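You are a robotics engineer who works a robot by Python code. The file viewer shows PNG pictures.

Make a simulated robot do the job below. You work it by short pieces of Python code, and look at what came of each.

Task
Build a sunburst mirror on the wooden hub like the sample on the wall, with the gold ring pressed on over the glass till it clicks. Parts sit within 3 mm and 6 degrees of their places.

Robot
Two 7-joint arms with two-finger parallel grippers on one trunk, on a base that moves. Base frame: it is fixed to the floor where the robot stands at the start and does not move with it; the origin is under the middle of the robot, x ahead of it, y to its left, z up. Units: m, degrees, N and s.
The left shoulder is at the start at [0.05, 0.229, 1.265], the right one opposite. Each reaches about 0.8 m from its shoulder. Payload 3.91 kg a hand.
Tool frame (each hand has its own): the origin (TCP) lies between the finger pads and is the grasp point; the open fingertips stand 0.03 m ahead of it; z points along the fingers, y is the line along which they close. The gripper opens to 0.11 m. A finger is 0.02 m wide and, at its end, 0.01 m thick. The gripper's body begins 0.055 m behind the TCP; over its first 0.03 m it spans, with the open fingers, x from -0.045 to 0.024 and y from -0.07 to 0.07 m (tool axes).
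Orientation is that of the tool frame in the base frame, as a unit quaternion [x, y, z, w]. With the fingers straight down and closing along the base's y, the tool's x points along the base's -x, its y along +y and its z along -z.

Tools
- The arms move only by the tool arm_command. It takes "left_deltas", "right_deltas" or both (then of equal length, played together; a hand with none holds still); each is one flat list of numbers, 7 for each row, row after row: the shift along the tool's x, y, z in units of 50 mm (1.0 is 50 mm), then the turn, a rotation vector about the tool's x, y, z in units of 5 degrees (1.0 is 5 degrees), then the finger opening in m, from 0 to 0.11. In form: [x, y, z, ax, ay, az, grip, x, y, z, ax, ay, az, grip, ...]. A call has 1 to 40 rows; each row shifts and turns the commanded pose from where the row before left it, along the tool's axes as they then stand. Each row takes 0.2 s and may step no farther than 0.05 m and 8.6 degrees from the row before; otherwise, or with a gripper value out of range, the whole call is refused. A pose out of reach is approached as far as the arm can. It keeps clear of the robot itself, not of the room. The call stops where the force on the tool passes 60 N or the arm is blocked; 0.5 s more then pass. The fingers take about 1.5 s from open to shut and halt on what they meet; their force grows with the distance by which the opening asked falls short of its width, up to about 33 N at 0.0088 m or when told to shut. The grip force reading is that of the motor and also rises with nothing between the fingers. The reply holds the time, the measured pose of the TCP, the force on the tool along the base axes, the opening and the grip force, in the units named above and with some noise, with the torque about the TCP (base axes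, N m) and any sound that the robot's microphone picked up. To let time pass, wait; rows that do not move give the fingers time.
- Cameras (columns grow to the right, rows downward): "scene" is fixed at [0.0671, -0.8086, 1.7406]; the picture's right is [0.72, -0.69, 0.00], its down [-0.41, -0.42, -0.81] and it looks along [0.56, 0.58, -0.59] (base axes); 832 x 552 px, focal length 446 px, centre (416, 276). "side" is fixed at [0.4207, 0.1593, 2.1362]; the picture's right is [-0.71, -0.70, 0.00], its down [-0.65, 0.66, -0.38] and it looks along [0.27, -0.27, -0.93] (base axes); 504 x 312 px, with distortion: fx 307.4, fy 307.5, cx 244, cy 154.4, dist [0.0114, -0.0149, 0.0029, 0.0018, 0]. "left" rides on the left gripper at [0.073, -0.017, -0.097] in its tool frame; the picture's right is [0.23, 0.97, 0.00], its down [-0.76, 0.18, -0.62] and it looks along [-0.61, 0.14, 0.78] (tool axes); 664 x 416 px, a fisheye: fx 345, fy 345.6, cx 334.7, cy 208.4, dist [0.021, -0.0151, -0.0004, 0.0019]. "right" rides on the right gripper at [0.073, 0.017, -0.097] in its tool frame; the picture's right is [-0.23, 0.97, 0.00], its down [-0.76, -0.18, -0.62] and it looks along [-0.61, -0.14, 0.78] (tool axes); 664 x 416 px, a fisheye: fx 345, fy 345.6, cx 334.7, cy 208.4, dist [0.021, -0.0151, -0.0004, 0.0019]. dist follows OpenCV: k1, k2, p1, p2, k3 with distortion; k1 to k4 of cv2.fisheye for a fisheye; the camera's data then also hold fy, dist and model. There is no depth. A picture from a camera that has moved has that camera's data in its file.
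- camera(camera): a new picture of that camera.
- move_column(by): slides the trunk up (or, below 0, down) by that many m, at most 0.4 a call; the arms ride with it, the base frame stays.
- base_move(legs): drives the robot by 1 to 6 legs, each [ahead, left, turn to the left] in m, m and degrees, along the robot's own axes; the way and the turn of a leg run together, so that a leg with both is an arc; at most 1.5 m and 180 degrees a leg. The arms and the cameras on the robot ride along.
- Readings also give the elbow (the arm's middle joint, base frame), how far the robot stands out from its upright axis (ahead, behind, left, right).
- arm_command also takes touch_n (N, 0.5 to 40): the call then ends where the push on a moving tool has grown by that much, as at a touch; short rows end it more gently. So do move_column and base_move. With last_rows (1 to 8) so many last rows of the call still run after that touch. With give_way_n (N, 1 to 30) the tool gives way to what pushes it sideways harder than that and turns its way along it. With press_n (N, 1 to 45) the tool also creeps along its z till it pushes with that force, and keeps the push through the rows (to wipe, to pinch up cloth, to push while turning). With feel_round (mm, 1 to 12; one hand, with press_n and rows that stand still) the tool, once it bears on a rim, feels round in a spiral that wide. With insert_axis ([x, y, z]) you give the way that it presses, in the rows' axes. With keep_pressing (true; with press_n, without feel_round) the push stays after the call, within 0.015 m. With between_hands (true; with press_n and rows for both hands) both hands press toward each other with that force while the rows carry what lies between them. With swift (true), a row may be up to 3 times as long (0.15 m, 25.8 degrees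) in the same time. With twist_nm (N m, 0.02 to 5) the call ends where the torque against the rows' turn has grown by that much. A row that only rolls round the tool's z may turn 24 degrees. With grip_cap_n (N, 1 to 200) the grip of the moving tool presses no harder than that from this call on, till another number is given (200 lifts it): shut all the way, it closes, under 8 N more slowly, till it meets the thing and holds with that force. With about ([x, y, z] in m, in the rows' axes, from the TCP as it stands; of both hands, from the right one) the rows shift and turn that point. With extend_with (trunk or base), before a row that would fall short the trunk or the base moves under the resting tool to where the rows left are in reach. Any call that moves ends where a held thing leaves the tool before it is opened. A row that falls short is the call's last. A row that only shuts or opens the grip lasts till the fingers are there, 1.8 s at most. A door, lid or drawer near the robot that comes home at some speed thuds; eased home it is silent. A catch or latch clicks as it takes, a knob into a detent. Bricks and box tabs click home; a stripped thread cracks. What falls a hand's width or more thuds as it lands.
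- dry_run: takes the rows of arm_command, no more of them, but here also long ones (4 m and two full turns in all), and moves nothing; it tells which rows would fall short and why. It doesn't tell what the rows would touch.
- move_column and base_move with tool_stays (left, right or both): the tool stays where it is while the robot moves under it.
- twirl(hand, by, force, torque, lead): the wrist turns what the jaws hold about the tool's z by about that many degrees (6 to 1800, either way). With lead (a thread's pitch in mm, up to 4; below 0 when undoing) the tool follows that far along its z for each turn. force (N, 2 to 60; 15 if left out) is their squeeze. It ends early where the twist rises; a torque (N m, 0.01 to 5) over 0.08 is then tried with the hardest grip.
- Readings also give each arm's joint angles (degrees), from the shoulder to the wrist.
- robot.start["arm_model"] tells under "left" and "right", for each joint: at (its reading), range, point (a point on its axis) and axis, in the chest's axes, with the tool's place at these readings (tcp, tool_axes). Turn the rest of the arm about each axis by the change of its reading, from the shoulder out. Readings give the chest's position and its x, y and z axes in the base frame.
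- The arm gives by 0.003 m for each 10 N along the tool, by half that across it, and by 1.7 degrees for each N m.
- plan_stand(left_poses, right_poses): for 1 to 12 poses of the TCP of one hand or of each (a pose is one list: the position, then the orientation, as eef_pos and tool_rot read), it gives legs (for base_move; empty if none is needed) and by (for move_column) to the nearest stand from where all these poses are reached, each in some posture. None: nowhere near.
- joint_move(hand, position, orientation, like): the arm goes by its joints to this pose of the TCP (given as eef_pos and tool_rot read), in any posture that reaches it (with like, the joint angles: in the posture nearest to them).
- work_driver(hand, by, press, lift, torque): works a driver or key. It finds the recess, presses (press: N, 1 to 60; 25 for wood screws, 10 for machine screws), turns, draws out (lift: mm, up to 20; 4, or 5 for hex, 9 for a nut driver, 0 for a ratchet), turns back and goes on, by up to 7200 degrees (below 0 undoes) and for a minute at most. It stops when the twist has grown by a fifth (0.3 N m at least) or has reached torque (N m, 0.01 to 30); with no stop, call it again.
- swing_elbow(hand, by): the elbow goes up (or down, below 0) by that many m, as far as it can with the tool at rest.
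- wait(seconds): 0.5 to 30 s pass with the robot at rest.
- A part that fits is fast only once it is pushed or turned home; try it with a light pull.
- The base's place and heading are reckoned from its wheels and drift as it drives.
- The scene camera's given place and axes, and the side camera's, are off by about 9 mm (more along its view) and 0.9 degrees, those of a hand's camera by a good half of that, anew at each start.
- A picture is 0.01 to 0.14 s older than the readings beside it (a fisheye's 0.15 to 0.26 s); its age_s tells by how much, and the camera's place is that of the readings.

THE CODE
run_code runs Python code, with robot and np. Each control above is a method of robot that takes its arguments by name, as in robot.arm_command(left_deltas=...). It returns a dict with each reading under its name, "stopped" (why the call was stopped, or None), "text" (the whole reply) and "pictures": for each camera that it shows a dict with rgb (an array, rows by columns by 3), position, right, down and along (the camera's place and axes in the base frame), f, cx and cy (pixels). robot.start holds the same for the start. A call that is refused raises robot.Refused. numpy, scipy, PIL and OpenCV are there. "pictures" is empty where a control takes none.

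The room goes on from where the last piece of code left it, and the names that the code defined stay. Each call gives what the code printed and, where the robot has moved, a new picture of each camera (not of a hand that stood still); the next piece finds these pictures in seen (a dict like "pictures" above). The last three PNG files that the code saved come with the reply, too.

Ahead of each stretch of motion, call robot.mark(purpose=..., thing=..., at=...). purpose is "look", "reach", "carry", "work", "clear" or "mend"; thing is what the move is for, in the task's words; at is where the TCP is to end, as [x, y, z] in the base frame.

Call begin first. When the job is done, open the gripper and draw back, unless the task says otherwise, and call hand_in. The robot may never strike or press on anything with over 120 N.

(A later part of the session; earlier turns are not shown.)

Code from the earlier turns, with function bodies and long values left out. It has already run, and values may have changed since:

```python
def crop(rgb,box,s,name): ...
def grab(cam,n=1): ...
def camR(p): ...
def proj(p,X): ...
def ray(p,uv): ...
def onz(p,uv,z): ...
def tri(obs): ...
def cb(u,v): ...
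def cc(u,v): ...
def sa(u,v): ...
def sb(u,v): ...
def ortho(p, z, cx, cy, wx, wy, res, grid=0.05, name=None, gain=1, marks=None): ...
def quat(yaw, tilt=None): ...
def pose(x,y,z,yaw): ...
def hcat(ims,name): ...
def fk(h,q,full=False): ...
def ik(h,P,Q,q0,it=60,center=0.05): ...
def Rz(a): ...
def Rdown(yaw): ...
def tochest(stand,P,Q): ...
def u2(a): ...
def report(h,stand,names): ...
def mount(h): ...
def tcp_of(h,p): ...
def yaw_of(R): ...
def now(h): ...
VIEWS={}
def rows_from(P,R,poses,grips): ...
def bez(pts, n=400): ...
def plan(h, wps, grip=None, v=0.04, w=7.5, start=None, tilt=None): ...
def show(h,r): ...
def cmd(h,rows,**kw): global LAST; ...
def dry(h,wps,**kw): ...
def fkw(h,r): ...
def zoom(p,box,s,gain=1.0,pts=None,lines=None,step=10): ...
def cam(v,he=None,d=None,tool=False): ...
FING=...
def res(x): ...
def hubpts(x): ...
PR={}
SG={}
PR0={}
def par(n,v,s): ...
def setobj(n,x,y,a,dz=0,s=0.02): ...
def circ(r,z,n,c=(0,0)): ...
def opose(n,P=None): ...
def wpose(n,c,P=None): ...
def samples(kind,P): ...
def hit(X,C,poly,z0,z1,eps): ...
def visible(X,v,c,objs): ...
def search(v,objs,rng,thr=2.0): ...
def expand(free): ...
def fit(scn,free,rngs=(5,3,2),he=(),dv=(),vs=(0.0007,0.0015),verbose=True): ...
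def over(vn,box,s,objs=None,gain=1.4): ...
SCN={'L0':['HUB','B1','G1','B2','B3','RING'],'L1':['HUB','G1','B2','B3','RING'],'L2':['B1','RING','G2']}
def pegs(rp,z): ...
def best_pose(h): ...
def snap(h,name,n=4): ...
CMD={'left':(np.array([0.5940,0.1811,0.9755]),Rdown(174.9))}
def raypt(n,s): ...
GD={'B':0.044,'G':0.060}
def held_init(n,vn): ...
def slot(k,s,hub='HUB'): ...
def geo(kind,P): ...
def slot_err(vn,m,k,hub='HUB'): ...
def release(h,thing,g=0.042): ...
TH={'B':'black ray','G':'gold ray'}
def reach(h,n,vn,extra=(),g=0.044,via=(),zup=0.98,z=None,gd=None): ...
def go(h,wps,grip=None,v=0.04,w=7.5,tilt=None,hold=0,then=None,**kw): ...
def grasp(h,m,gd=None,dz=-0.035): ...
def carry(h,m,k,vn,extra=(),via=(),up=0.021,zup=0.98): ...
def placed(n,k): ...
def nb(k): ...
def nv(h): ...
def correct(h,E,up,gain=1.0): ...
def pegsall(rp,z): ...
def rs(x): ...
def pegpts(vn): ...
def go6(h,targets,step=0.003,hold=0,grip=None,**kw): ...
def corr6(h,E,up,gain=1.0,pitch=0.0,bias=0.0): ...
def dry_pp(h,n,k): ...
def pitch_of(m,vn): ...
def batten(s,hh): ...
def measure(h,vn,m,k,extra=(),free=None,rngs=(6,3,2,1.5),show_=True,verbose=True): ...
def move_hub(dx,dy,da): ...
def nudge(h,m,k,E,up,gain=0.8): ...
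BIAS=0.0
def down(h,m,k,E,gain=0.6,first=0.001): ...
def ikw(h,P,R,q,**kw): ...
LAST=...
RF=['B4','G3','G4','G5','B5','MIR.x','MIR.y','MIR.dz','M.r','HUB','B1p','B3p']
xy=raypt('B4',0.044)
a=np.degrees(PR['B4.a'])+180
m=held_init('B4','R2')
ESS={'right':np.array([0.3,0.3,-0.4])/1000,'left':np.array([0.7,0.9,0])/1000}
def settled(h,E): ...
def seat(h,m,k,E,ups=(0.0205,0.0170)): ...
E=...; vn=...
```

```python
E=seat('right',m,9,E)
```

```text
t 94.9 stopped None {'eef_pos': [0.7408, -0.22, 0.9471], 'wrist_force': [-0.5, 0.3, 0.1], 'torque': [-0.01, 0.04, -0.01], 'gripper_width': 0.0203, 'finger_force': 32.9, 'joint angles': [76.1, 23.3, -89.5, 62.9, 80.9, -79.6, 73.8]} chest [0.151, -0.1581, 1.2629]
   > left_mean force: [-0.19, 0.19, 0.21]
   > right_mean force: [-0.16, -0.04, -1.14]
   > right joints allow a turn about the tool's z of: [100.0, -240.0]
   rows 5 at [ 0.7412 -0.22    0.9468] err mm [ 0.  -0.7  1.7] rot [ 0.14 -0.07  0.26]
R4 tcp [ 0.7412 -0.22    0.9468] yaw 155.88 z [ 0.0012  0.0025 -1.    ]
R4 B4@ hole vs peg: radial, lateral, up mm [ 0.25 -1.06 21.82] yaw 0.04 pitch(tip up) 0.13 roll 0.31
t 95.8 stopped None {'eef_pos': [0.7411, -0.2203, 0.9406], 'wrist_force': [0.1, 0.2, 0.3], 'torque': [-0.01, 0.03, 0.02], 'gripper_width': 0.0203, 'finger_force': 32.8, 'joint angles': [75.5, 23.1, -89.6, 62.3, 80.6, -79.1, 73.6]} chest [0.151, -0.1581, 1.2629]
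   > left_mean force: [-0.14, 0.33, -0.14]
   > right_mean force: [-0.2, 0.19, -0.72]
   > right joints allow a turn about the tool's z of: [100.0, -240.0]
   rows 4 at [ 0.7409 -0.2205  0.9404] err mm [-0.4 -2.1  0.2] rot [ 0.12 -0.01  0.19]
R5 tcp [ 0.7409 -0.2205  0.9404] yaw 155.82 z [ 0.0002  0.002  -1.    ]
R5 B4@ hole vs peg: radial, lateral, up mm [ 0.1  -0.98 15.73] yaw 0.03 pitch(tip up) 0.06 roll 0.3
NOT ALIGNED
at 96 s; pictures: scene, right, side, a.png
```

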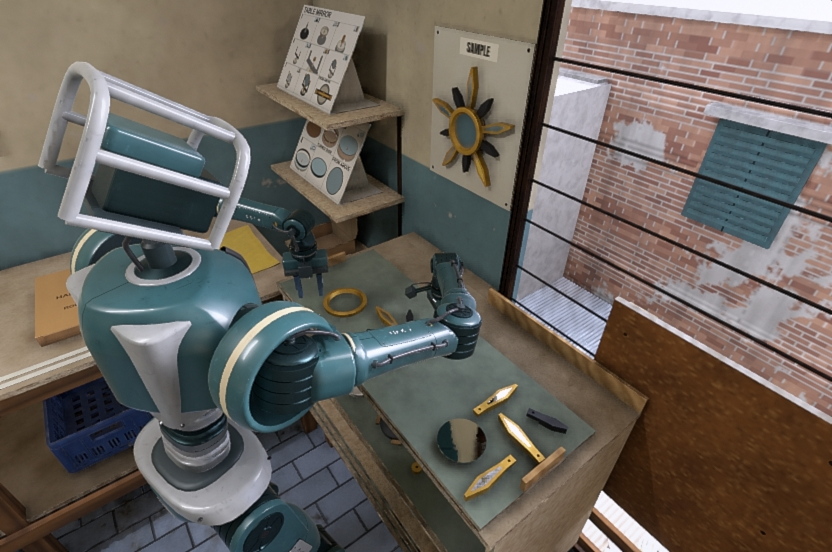

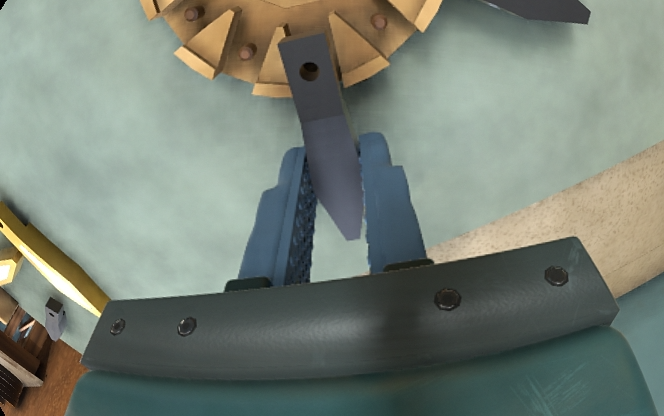

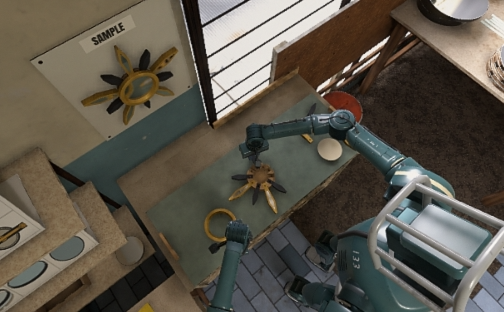

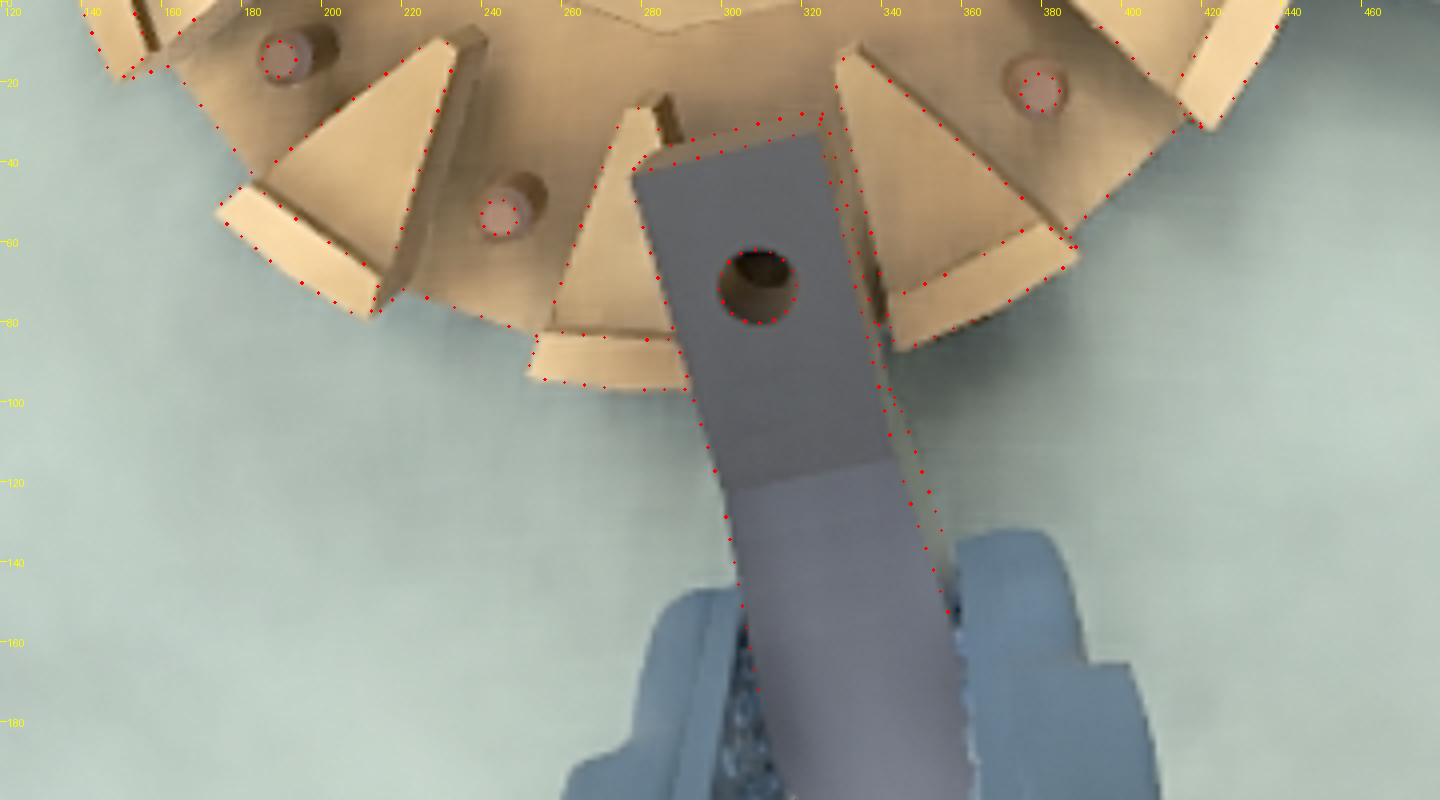

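```python
E=nudge('right',m,9,E,0.0155,gain=0.5)
if abs(E[0][1])<0.0006 and abs(E[0][0]-BIAS)<0.001: E=down('right',m,9,E,gain=0.5,first=0.0005)
```

```text
t 96.5 stopped None {'eef_pos': [0.7411, -0.2203, 0.9406], 'wrist_force': [0.4, 0.7, -0.4], 'torque': [0.01, 0.01, -0.02], 'gripper_width': 0.0203, 'finger_force': 32.9, 'joint angles': [75.5, 23.1, -89.6, 62.3, 80.6, -79.1, 73.6]} chest [0.151, -0.1581, 1.2629]
   > left_mean force: [0.27, -0.15, -0.02]
   > right_mean force: [-0.13, -0.06, 0.33]
   > right joints allow a turn about the tool's z of: [100.0, -240.0]
   rows 3 at [ 0.7409 -0.2205  0.9404] err mm [-0.5 -2.6  0.4] rot [ 0.11 -0.01  0.19]
R6 tcp [ 0.7409 -0.2205  0.9404] yaw 155.81 z [ 0.0001  0.002  -1.    ]
R6 B4@ hole vs peg: radial, lateral, up mm [ 0.08 -0.95 15.75] yaw -0.01 pitch(tip up) 0.02 roll 0.33
at 97 s; pictures: scene, side, a.png
```

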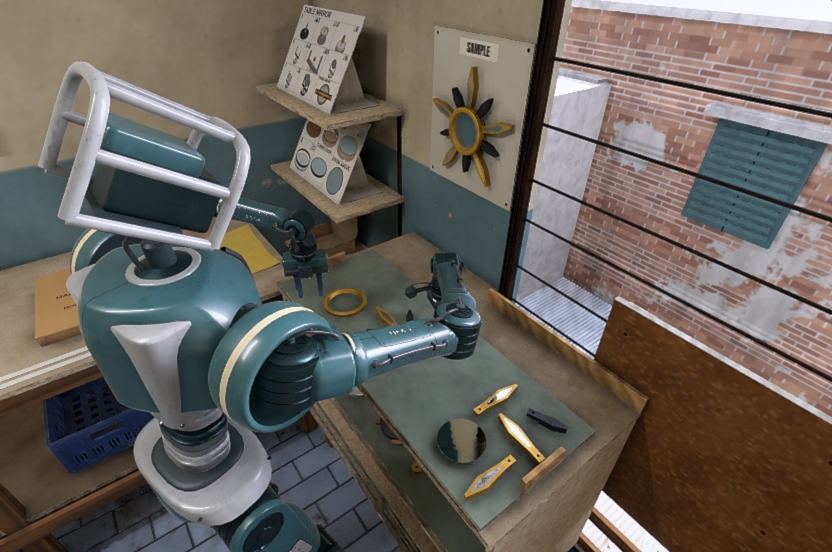

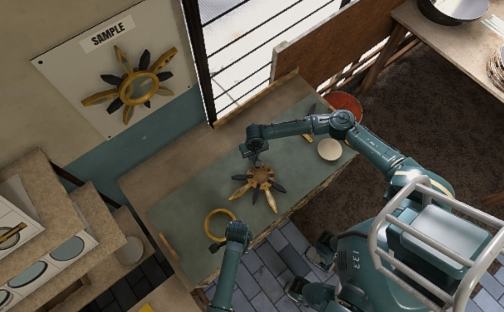

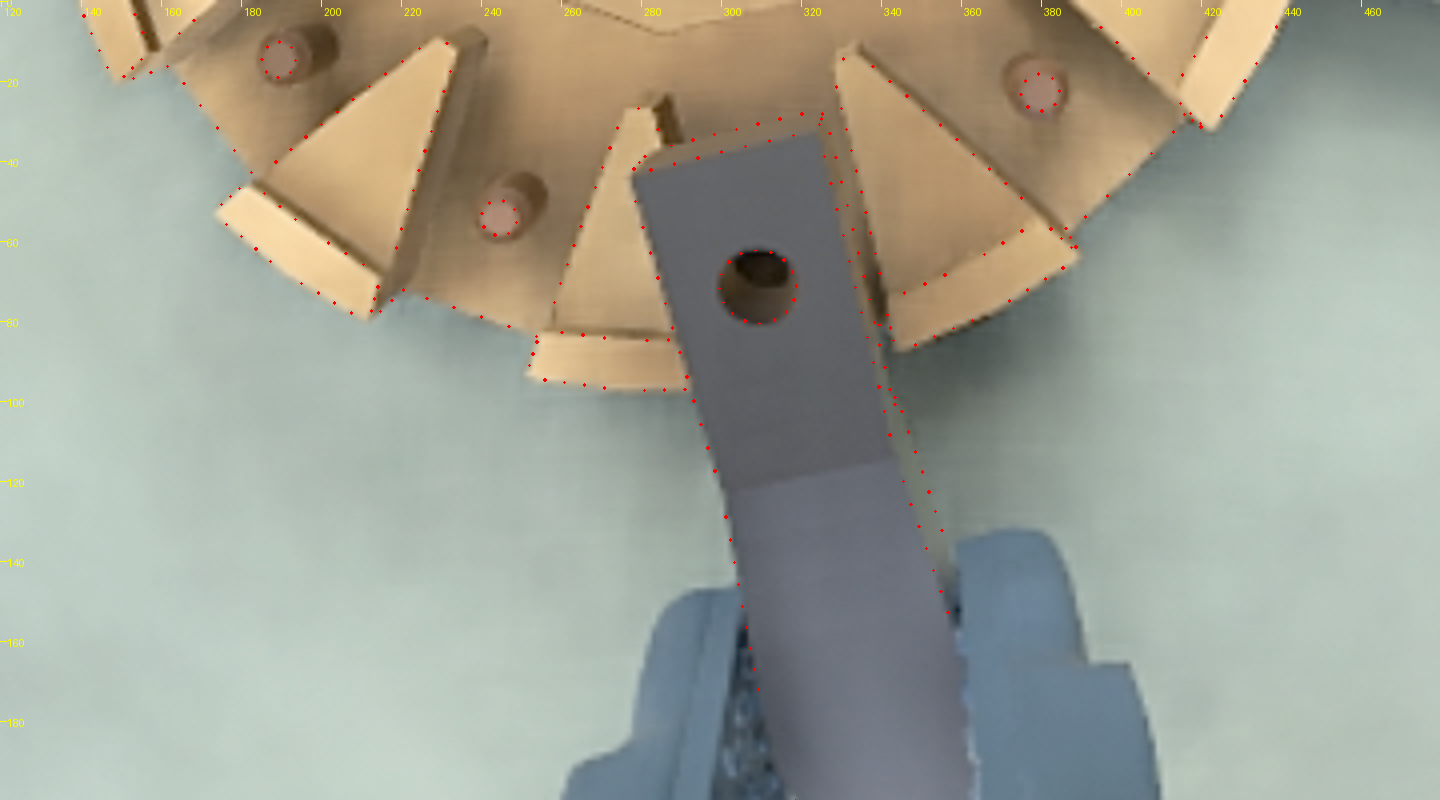

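```python
E=nudge('right',m,9,E,0.0155,gain=0.7)
if abs(E[0][1])<0.0006 and abs(E[0][0]-BIAS)<0.001: E=down('right',m,9,E,gain=0.5,first=0.0005)
```

```text
t 97.2 stopped None {'eef_pos': [0.7418, -0.2175, 0.9393], 'wrist_force': [-0.1, -0.6, -0.7], 'torque': [-0.02, 0.0, 0.04], 'gripper_width': 0.0203, 'finger_force': 32.9, 'joint angles': [75.4, 22.6, -89.5, 61.7, 80.6, -79.0, 73.5]} chest [0.151, -0.1581, 1.2629]
   > left_mean force: [-0.15, -0.01, -0.11]
   > right_mean force: [-0.1, 0.32, -0.02]
   > right joints allow a turn about the tool's z of: [100.0, -240.0]
   rows 3 at [ 0.7419 -0.2178  0.9394] err mm [ 0.3 -0.6 -0.3] rot [ 0.14 -0.01  0.2 ]
R7 tcp [ 0.7419 -0.2178  0.9394] yaw 155.83 z [ 0.0002  0.0025 -1.    ]
R7 B4@ hole vs peg: radial, lateral, up mm [-0.4   0.66 14.89] yaw -0.42 pitch(tip up) -0.09 roll 0.19
at 97 s; pictures: scene, side, a.png
```

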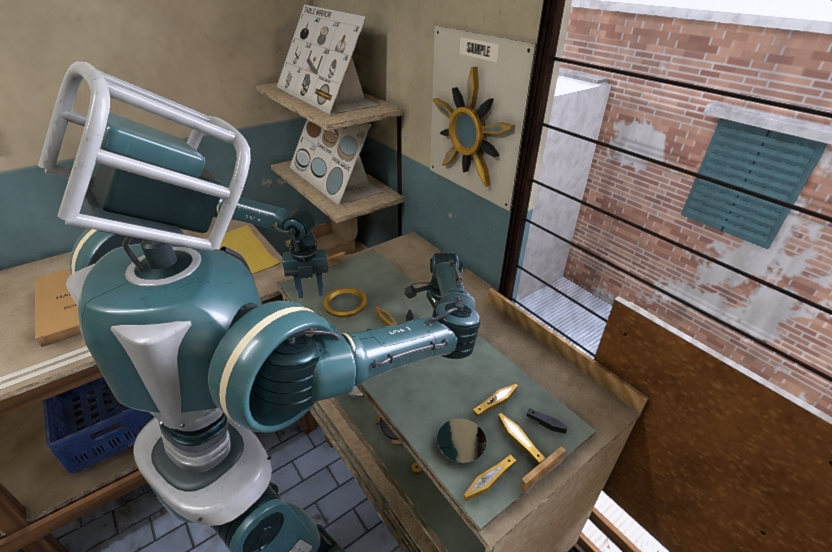

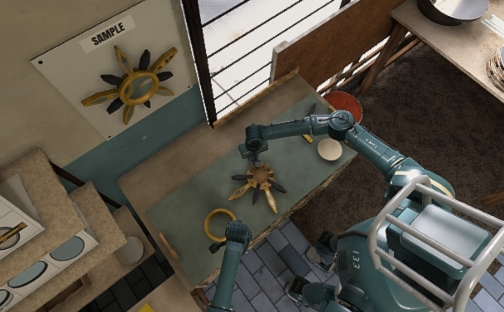

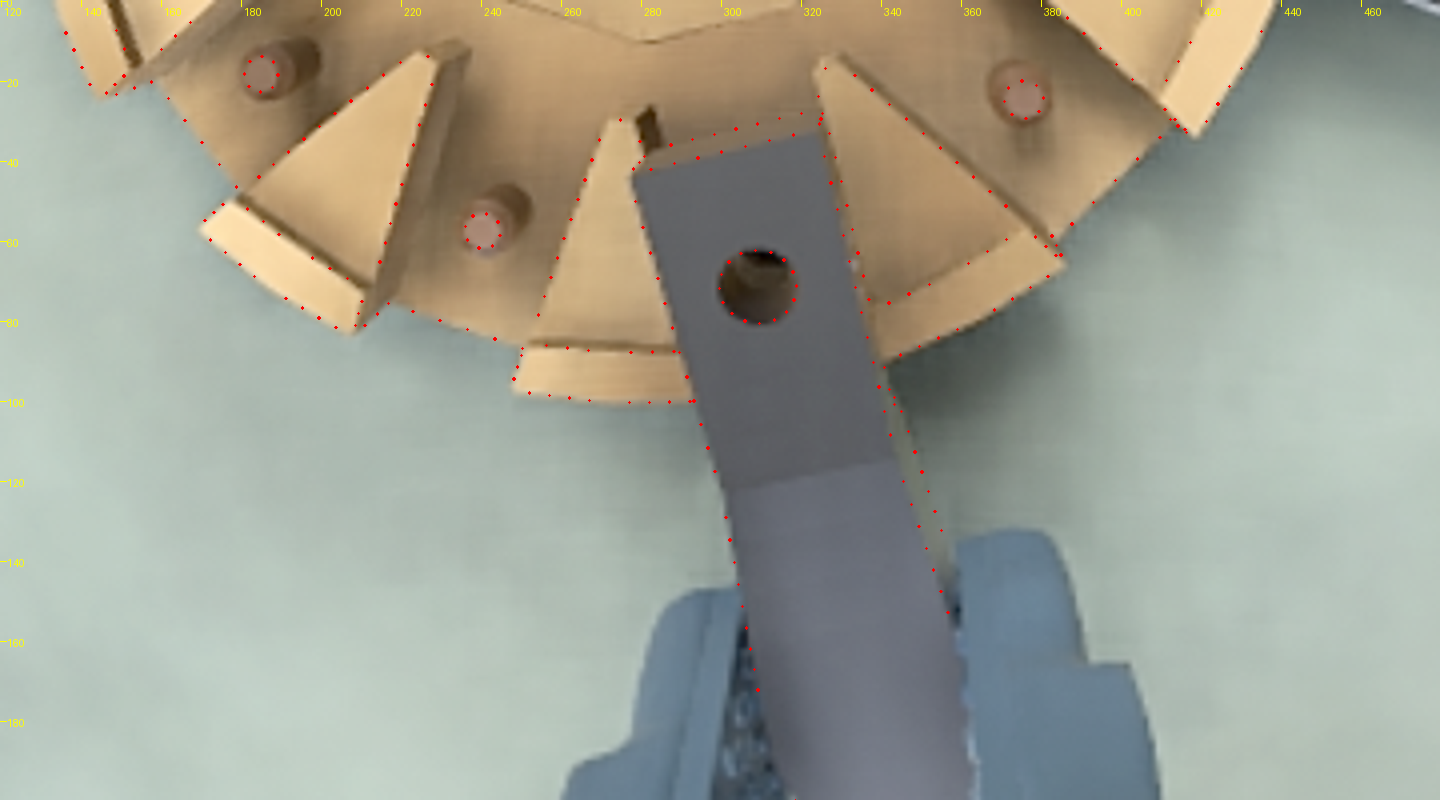

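```python
E=down('right',m,9,E,gain=0.5,first=0.001)
```

```text
t 99.2 stopped stopped in row 7 (right hand): the force on the tool changed by as much as was asked; the commanded pose now lies on the row's line, as far along as the tool got {'eef_pos': [0.7415, -0.217, 0.9245], 'wrist_force': [-0.1, -0.1, -0.1], 'torque': [0.02, 0.01, -0.02], 'gripper_width': 0.0203, 'finger_force': 32.8, 'joint angles': [74.0, 22.0, -89.6, 60.4, 79.8, -77.8, 73.0]} chest [0.1509, -0.1581, 1.2629]
   > right joints allow a turn about the tool's z of: [100.0, -240.0]
   > stopped in row 7 (right hand): the force on the tool changed by as much as was asked; the commanded pose now lies on the row's line, as far along as the tool got
   rows 9 at [ 0.7411 -0.2177  0.9251] err mm [-0.6 -0.   3.2] rot [ 0.1  -0.01  0.19]
R8 tcp [ 0.7411 -0.2177  0.9251] yaw 155.81 z [ 0.0002  0.0017 -1.    ]
B4@.x=43.97(0.15)  B4@.y=-0.36(0.14)  B4@.a=179.66(0.10)  B4@.dz=-33.10(0.40)  B4@.rx=-0.11(0.38)  B4@.ry=0.36(0.28)  B1p.x=689.32(0.18)  B1p.y=-149.01(0.16)  B1p.a=45.63(0.18)
d R8 [-2.06 -1.2  -0.01  0.03  0.16 -7.24]
{'R8:HUB': (209, 0.17), 'R8:B4@': (97, 0.2), 'R8:B1p': (35, 0.06)}
R8 B4@ hole vs peg: radial, lateral, up mm [-0.81  0.19  1.28] yaw -0.5 pitch(tip up) -0.4 roll -0.02
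at 99 s; pictures: scene, right, side, a.png
```

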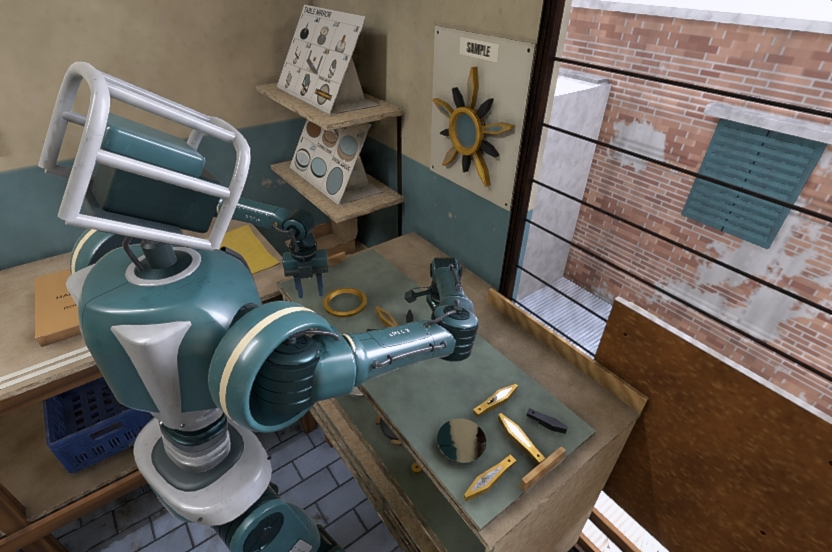

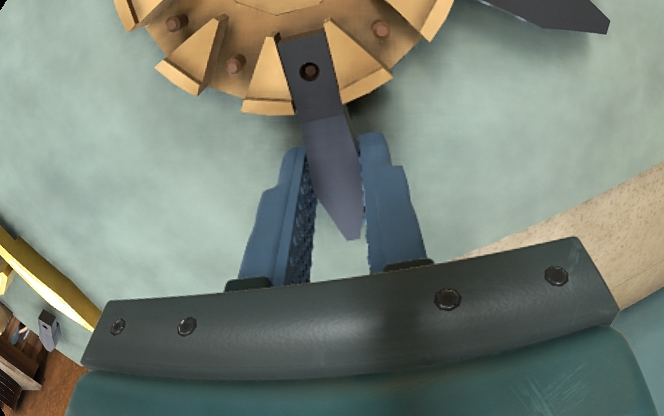

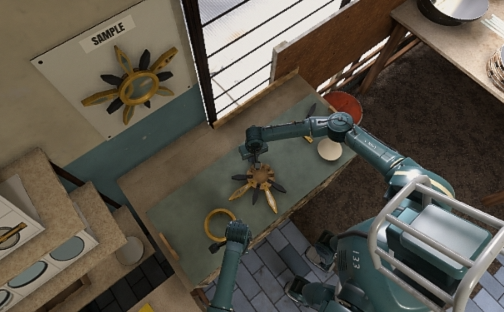

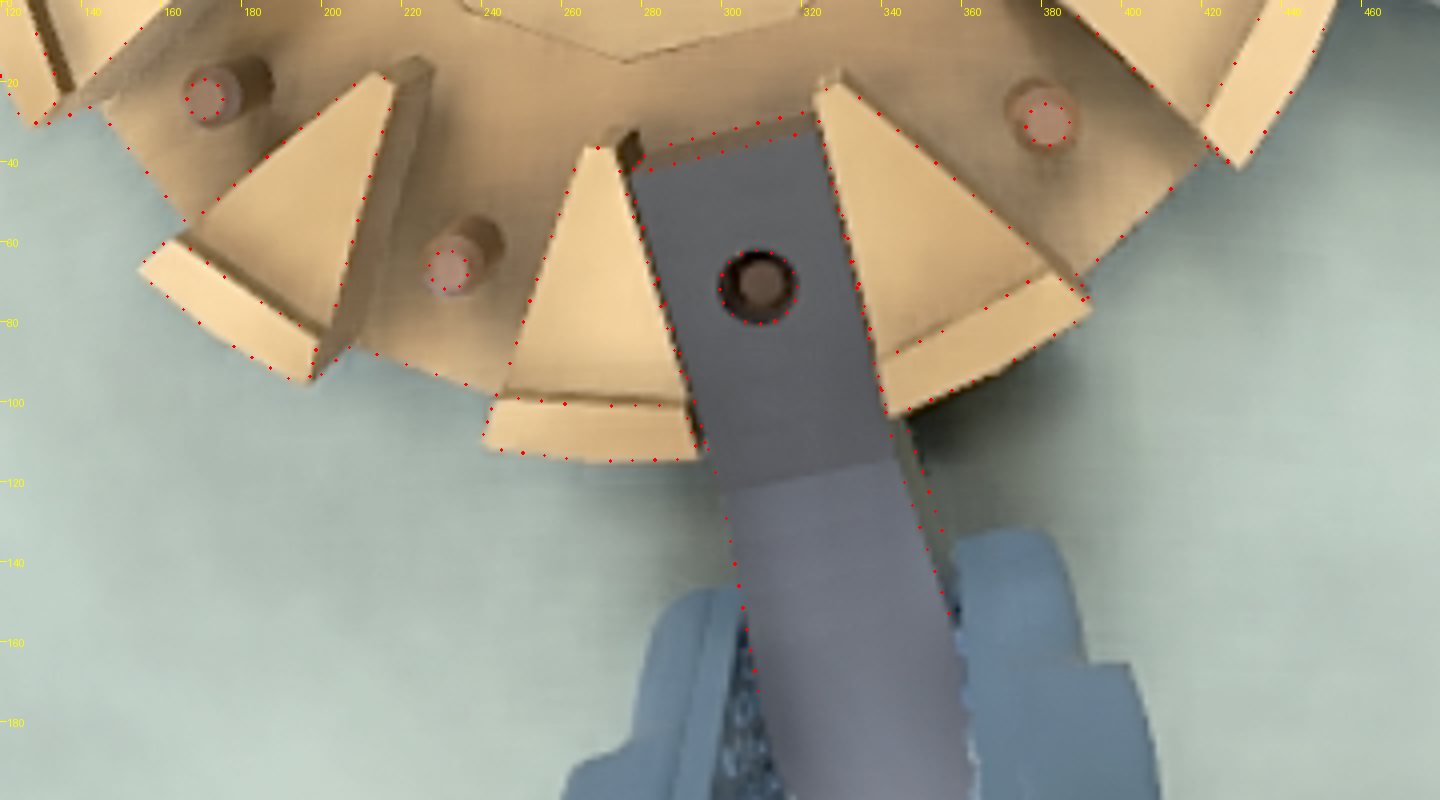

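```python
def absorb(vn,f=1.0):
    d=VIEWS[vn]['d']; P=VIEWS[vn]['P']; c0=np.array([PR['HUB.x'],PR['HUB.y']])
    c1=Rz(-np.degrees(d[5]))[:2,:2]@(c0-P[:2]-d[:2])+P[:2]; move_hub(*((c1-c0)*f),-np.degrees(d[5])*f); print('hub',PR['HUB.x'],PR['HUB.y'],np.degrees(PR['HUB.a']))
placed('B4',9); absorb(E[4],0.8)
def reach(h,n,vn,extra=(),g=0.044,via=(),zup=0.98,z=None,gd=None):
    xy=raypt(n,GD[n[0]] if gd is None else gd); a=np.degrees(PR[n+'.a'])+180; P=CMD[h][0]; z=PR['zt']+0.035 if z is None else z
    wps=[(P[0],P[1],zup,None),*via,(*xy,zup,a),(*xy,z,a)]
    robot.mark(purpose='reach',thing=TH[n[0]],at=[*xy,z])
    r=go(h,wps,grip=g,hold=2,v=0.035)
    snap(h,vn); SCN[vn]=[n,*extra]; fit({vn:SCN[vn]},[n],rngs=(10,6,3,2),dv=[vn],vs=(0.002,0.003))
    over(vn,(130,0,600,320) if h=='left' else (70,0,540,320),3).save('a.png')
    return held_init(n,vn)
if dry_pp('right','B5',7):
    release('right','black ray')
    m=reach('right','B5',nv('right'),['G4','G5'])
```

```text
hub 0.6603905728791064 -0.18162736180308217 11.89034093128671
13 every row is in reach
t 100.0 stopped None {'eef_pos': [0.7414, -0.2171, 0.9245], 'wrist_force': [-0.4, -0.1, 0.8], 'torque': [0.0, 0.01, -0.01], 'gripper_width': 0.0424, 'finger_force': 0.0, 'joint angles': [74.0, 22.0, -89.6, 60.4, 79.8, -77.8, 73.0]} chest [0.151, -0.1581, 1.2629]
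   > left_mean force: [-0.17, -0.07, -0.16]
   > right_mean force: [-0.02, -0.03, -0.05]
   > right joints allow a turn about the tool's z of: [100.0, -240.0]
t 103.6 stopped None {'eef_pos': [0.7125, -0.5868, 0.9281], 'wrist_force': [1.1, 0.1, 0.5], 'torque': [0.03, 0.02, 0.0], 'gripper_width': 0.0424, 'finger_force': 0.0, 'joint angles': [68.0, 63.3, -84.4, 63.9, 87.2, -72.9, 84.5]} chest [0.1516, -0.1567, 1.2636]
   > left_mean force: [0.06, -0.18, 0.25]
   > right_mean force: [0.55, -0.09, -0.3]
   > right joints allow a turn about the tool's z of: [80.0, -250.0]
   rows 17 at [ 0.7132 -0.5865  0.9285] err mm [ 0.4 -2.6  2.7] rot [-0.1  -0.18  0.03]
R9 tcp [ 0.7132 -0.5865  0.9285] yaw 105.45 z [ 0.0032 -0.0018 -1.    ]
B5.x=701.10(0.12)  B5.y=-541.30(0.23)  B5.a=-74.55(0.11)
d R9 [-0.48  1.4   0.26  1.16  0.2   0.69]
{'R9:B5': (137, 0.19), 'R9:G4': (117, 0.13), 'R9:G5': (89, 0.07)}
in hand [ 45.4   -0.43 -37.88] 179.96
at 104 s; pictures: scene, right, side, a.png
```

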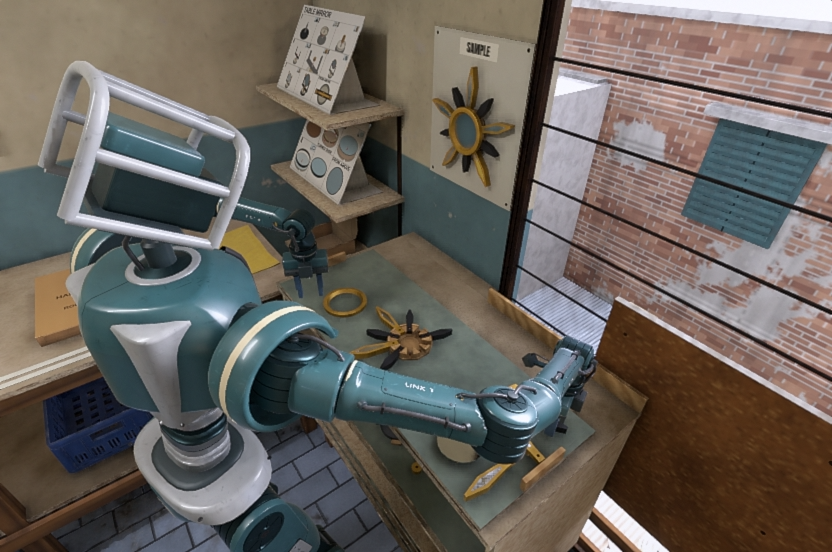

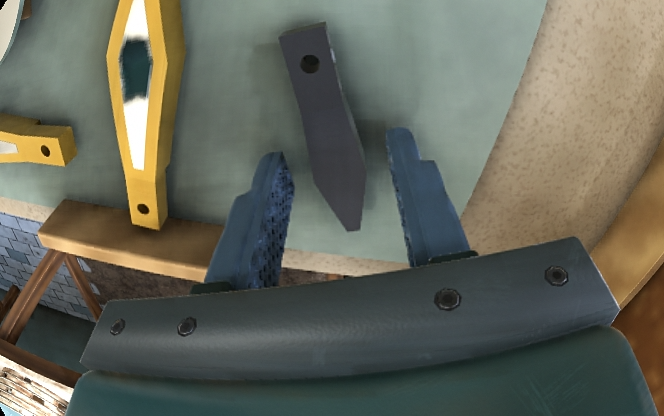

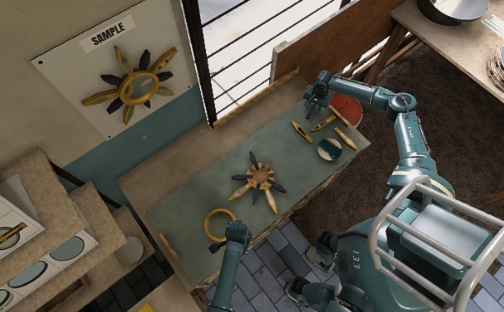

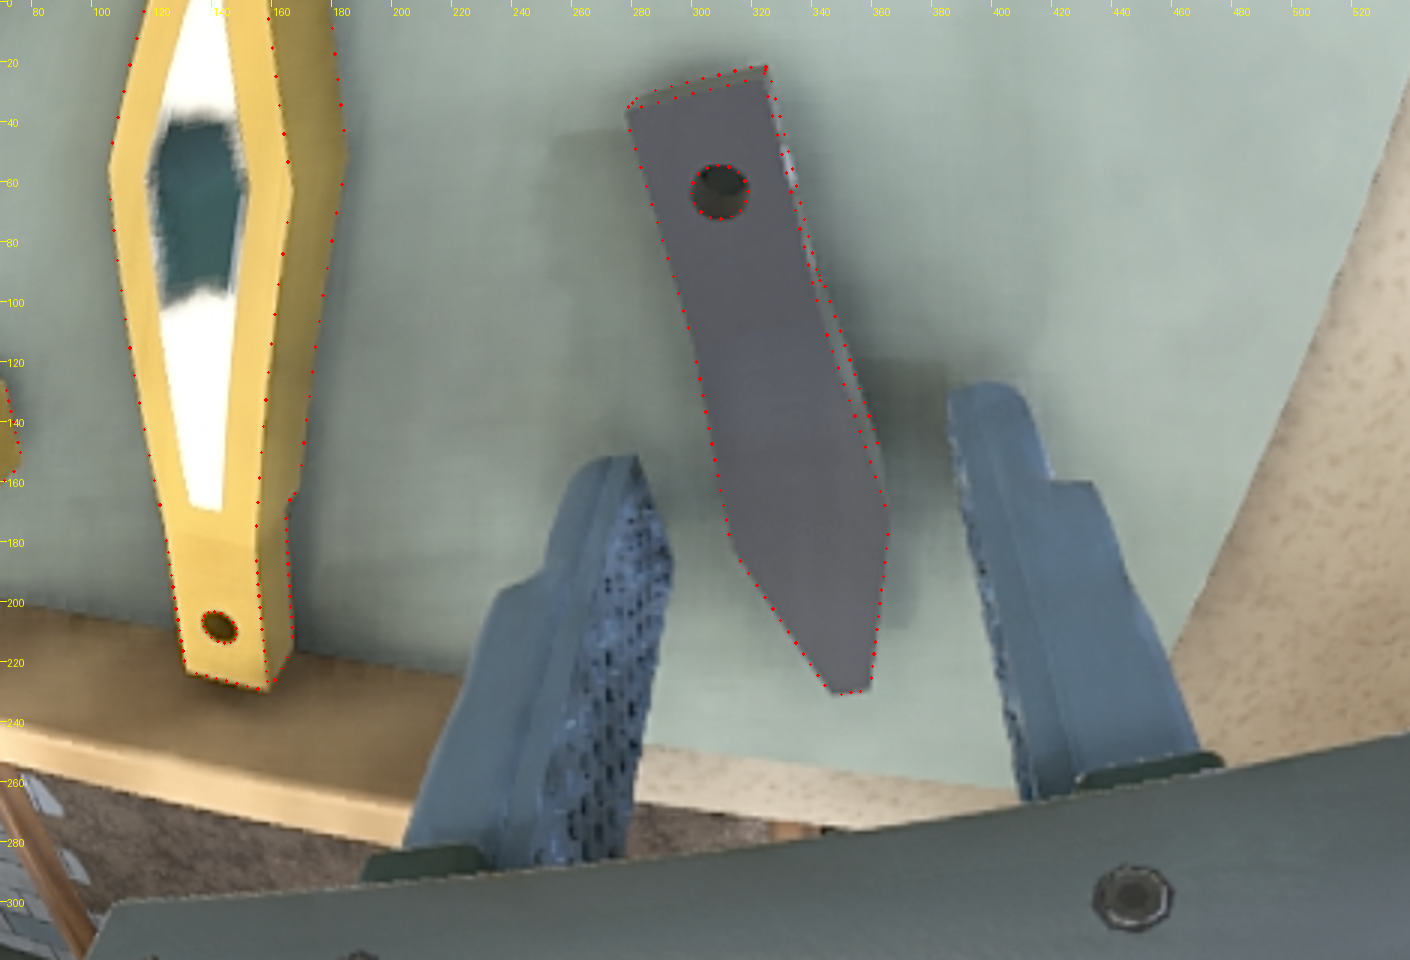

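```python
if grasp('right',m,dz=-0.036):
    PR[m+'.dz']=PR0[m+'.dz']=-0.0375; SG[m+'.dz']=0.0007
    E=carry('right',m,7,nv('right'),up=0.027)
    E=seat('right',m,7,E,ups=(0.0215,0.018))
```

```text
t 104.4 stopped None {'eef_pos': [0.7127, -0.5868, 0.9283], 'wrist_force': [0.3, 0.9, -0.2], 'torque': [0.02, 0.0, -0.01], 'gripper_width': 0.0207, 'finger_force': 33.2, 'joint angles': [68.0, 63.3, -84.3, 63.9, 87.2, -72.9, 84.5]} chest [0.1516, -0.1567, 1.2636]
   > left_mean force: [-0.1, 0.01, 0.02]
   > right_mean force: [0.09, 0.02, -0.03]
   > right joints allow a turn about the tool's z of: [80.0, -250.0]
t 107.7 stopped None {'eef_pos': [0.6511, -0.2721, 0.9568], 'wrist_force': [0.7, -0.3, -0.2], 'torque': [0.01, 0.01, 0.0], 'gripper_width': 0.0207, 'finger_force': 32.7, 'joint angles': [72.7, 42.2, -87.6, 95.3, 76.2, -81.8, 159.3]} chest [0.1516, -0.1567, 1.2634]
   > left_mean force: [-0.15, -0.31, 0.13]
   > right_mean force: [0.05, 0.18, -0.44]
   > right joints allow a turn about the tool's z of: [10.0, -330.0]
   rows 16 at [ 0.6513 -0.2717  0.9563] err mm [ 0.6 -0.2  1. ] rot [ 0.09 -0.24  0.04]
R10 tcp [ 0.6513 -0.2717  0.9563] yaw 83.93 z [ 0.0042  0.0016 -1.    ]
B5@.x=46.05(0.12)  B5@.y=-0.20(0.08)  B5@.a=179.71(0.07)  B5@.dz=-37.51(0.32)  B5@.rx=-0.08(0.25)  B5@.ry=0.20(0.25)  B3p.x=615.87(0.12)  B3p.y=-190.81(0.09)  B3p.a=191.16(0.12)  B4p.x=701.56(0.29)  B4p.y=-199.90(0.34)  B4p.a=335.38(0.35)
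d R10 [-0.7  -0.45 -0.64 -0.25 -0.7  -2.75]
{'R10:HUB': (156, 0.15), 'R10:B5@': (117, 0.12), 'R10:B3p': (91, 0.14), 'R10:B4p': (14, 0.17)}
R10 B5@ hole vs peg: radial, lateral, up mm [-0.    0.41 27.46] yaw -0.41 pitch(tip up) -0.31 roll 0.19
t 108.6 stopped None {'eef_pos': [0.6511, -0.2723, 0.9507], 'wrist_force': [-1.0, 0.0, 0.0], 'torque': [0.0, 0.01, 0.02], 'gripper_width': 0.0207, 'finger_force': 33.2, 'joint angles': [72.3, 42.1, -87.8, 95.0, 75.8, -81.4, 158.7]} chest [0.1516, -0.1568, 1.2634]
   > left_mean force: [0.25, 0.04, 0.25]
   > right_mean force: [-0.69, -0.16, -0.09]
   > right joints allow a turn about the tool's z of: [10.0, -330.0]
   rows 4 at [ 0.6512 -0.2722  0.9514] err mm [ 0.3 -0.4  1. ] rot [ 0.05 -0.24  0.12]
R11 tcp [ 0.6512 -0.2722  0.9514] yaw 84.37 z [ 0.0042  0.0009 -1.    ]
R11 B5@ hole vs peg: radial, lateral, up mm [ 0.26  0.19 23.16] yaw 0.07 pitch(tip up) -0.28 roll 0.2
t 111.2 stopped stopped in row 11 (right hand): the force on the tool changed by as much as was asked; the commanded pose now lies on the row's line, as far along as the tool got {'eef_pos': [0.6496, -0.2725, 0.9302], 'wrist_force': [0.8, 0.0, 0.3], 'torque': [-0.04, 0.01, -0.03], 'gripper_width': 0.0207, 'finger_force': 32.8, 'joint angles': [69.9, 41.2, -88.3, 93.3, 73.9, -79.2, 158.3]} chest [0.1515, -0.1567, 1.2633]
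   > right joints allow a turn about the tool's z of: [10.0, -330.0]
   > stopped in row 11 (right hand): the force on the tool changed by as much as was asked; the commanded pose now lies on the row's line, as far along as the tool got
   rows 12 at [ 0.6501 -0.2717  0.9293] err mm [-0.7  0.   5.1] rot [ 0.09 -0.24  0.2 ]
R12 tcp [ 0.6501 -0.2717  0.9293] yaw 84.45 z [ 0.0042  0.0016 -1.    ]
B5@.x=46.06(0.12)  B5@.y=-0.24(0.13)  B5@.a=179.67(0.08)  B5@.dz=-37.57(0.34)  B5@.rx=-0.03(0.40)  B5@.ry=0.06(0.25)  B3p.x=615.98(0.09)  B3p.y=-190.80(0.07)  B3p.a=191.44(0.11)  B4p.x=701.64(0.20)  B4p.y=-199.87(0.25)  B4p.a=335.74(0.26)
d R12 [ 0.37 -0.2  -0.65 -0.14 -0.54 -0.11]
{'R12:HUB': (180, 0.15), 'R12:B5@': (103, 0.17), 'R12:B3p': (97, 0.19), 'R12:B4p': (24, 0.16)}
R12 B5@ hole vs peg: radial, lateral, up mm [-0.3  -0.36  0.44] yaw 0.23 pitch(tip up) -0.17 roll 0.23
at 111 s; pictures: scene, right, side, a.png
```

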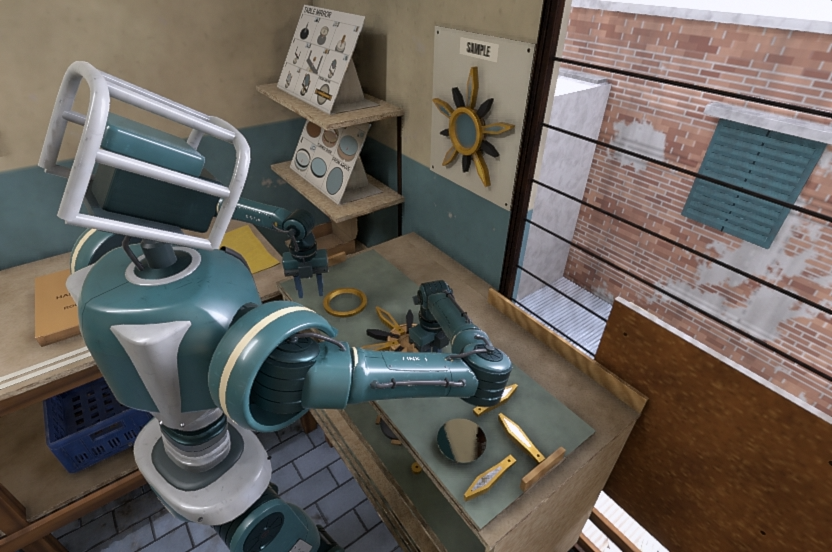

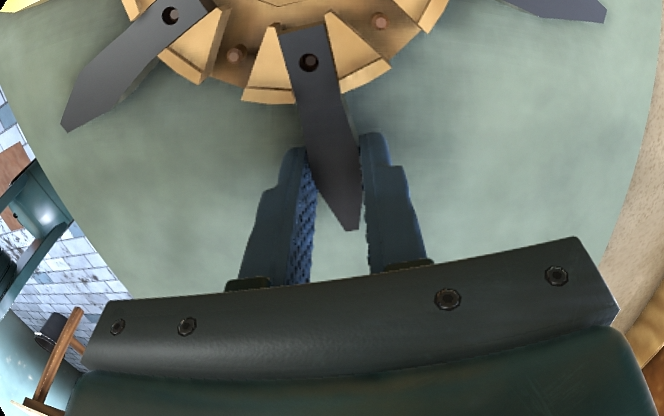

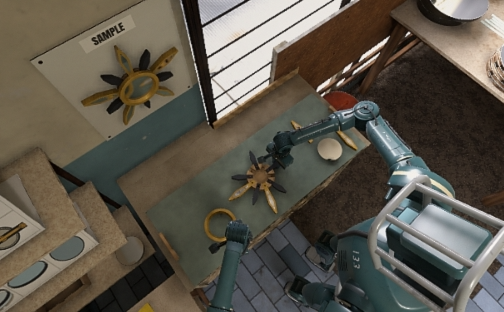

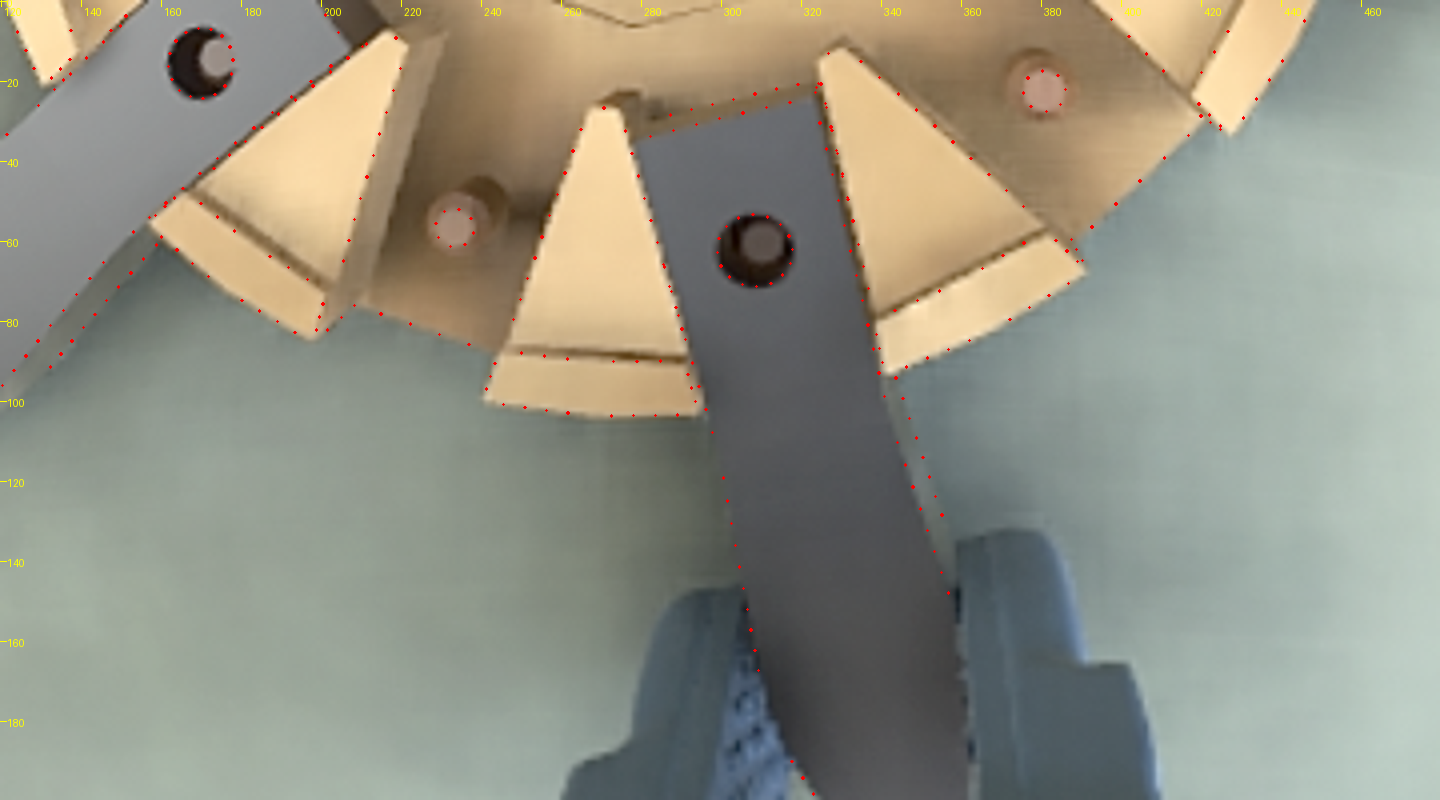

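```python
placed('B5',7); absorb(E[4],0.5)
if dry_pp('right','G3',8):
    release('right','black ray')
    m=reach('right','G3',nv('right'),['G4','G5','MIR'])
```

```text
hub 0.6602028297584324 -0.18152757297251143 11.8933955503113
13 every row is in reach
t 112.0 stopped None {'eef_pos': [0.6496, -0.2725, 0.9302], 'wrist_force': [0.6, 0.4, -0.3], 'torque': [-0.01, 0.04, 0.02], 'gripper_width': 0.0424, 'finger_force': 0.1, 'joint angles': [69.9, 41.2, -88.3, 93.3, 73.9, -79.2, 158.3]} chest [0.1516, -0.1568, 1.2634]
   > left_mean force: [-0.09, 0.17, -0.14]
   > right_mean force: [-0.15, 0.01, 0.28]
   > right joints allow a turn about the tool's z of: [10.0, -330.0]
t 115.8 stopped None {'eef_pos': [0.6703, -0.4575, 0.9232], 'wrist_force': [0.4, 0.0, 0.0], 'torque': [0.0, 0.01, -0.01], 'gripper_width': 0.0424, 'finger_force': 0.0, 'joint angles': [70.9, 62.6, -91.2, 88.5, 81.3, -71.3, 44.1]} chest [0.151, -0.1573, 1.263]
   > left_mean force: [-0.09, -0.1, 0.07]
   > right_mean force: [-0.14, -0.46, 0.21]
   > right joints allow a turn about the tool's z of: [130.0, -210.0]
   rows 18 at [ 0.6709 -0.4582  0.9233] err mm [ 0.5  1.4 -2.5] rot [ 0.19 -0.36 -0.07]
R13 tcp [ 0.6709 -0.4582  0.9233] yaw 172.67 z [ 0.0063  0.0034 -1.    ]
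G3.x=620.76(0.11)  G3.y=-453.27(0.11)  G3.a=-7.22(0.08)
d R13 [-0.9  -0.32  0.12 -0.32  1.98 -0.13]
{'R13:G3': (123, 0.16), 'R13:G4': (150, 0.12), 'R13:G5': (72, 0.1), 'R13:MIR': (11, 0.25)}
in hand [ 49.61   1.17 -32.46] -179.88
at 116 s; pictures: scene, right, side, a.png
```

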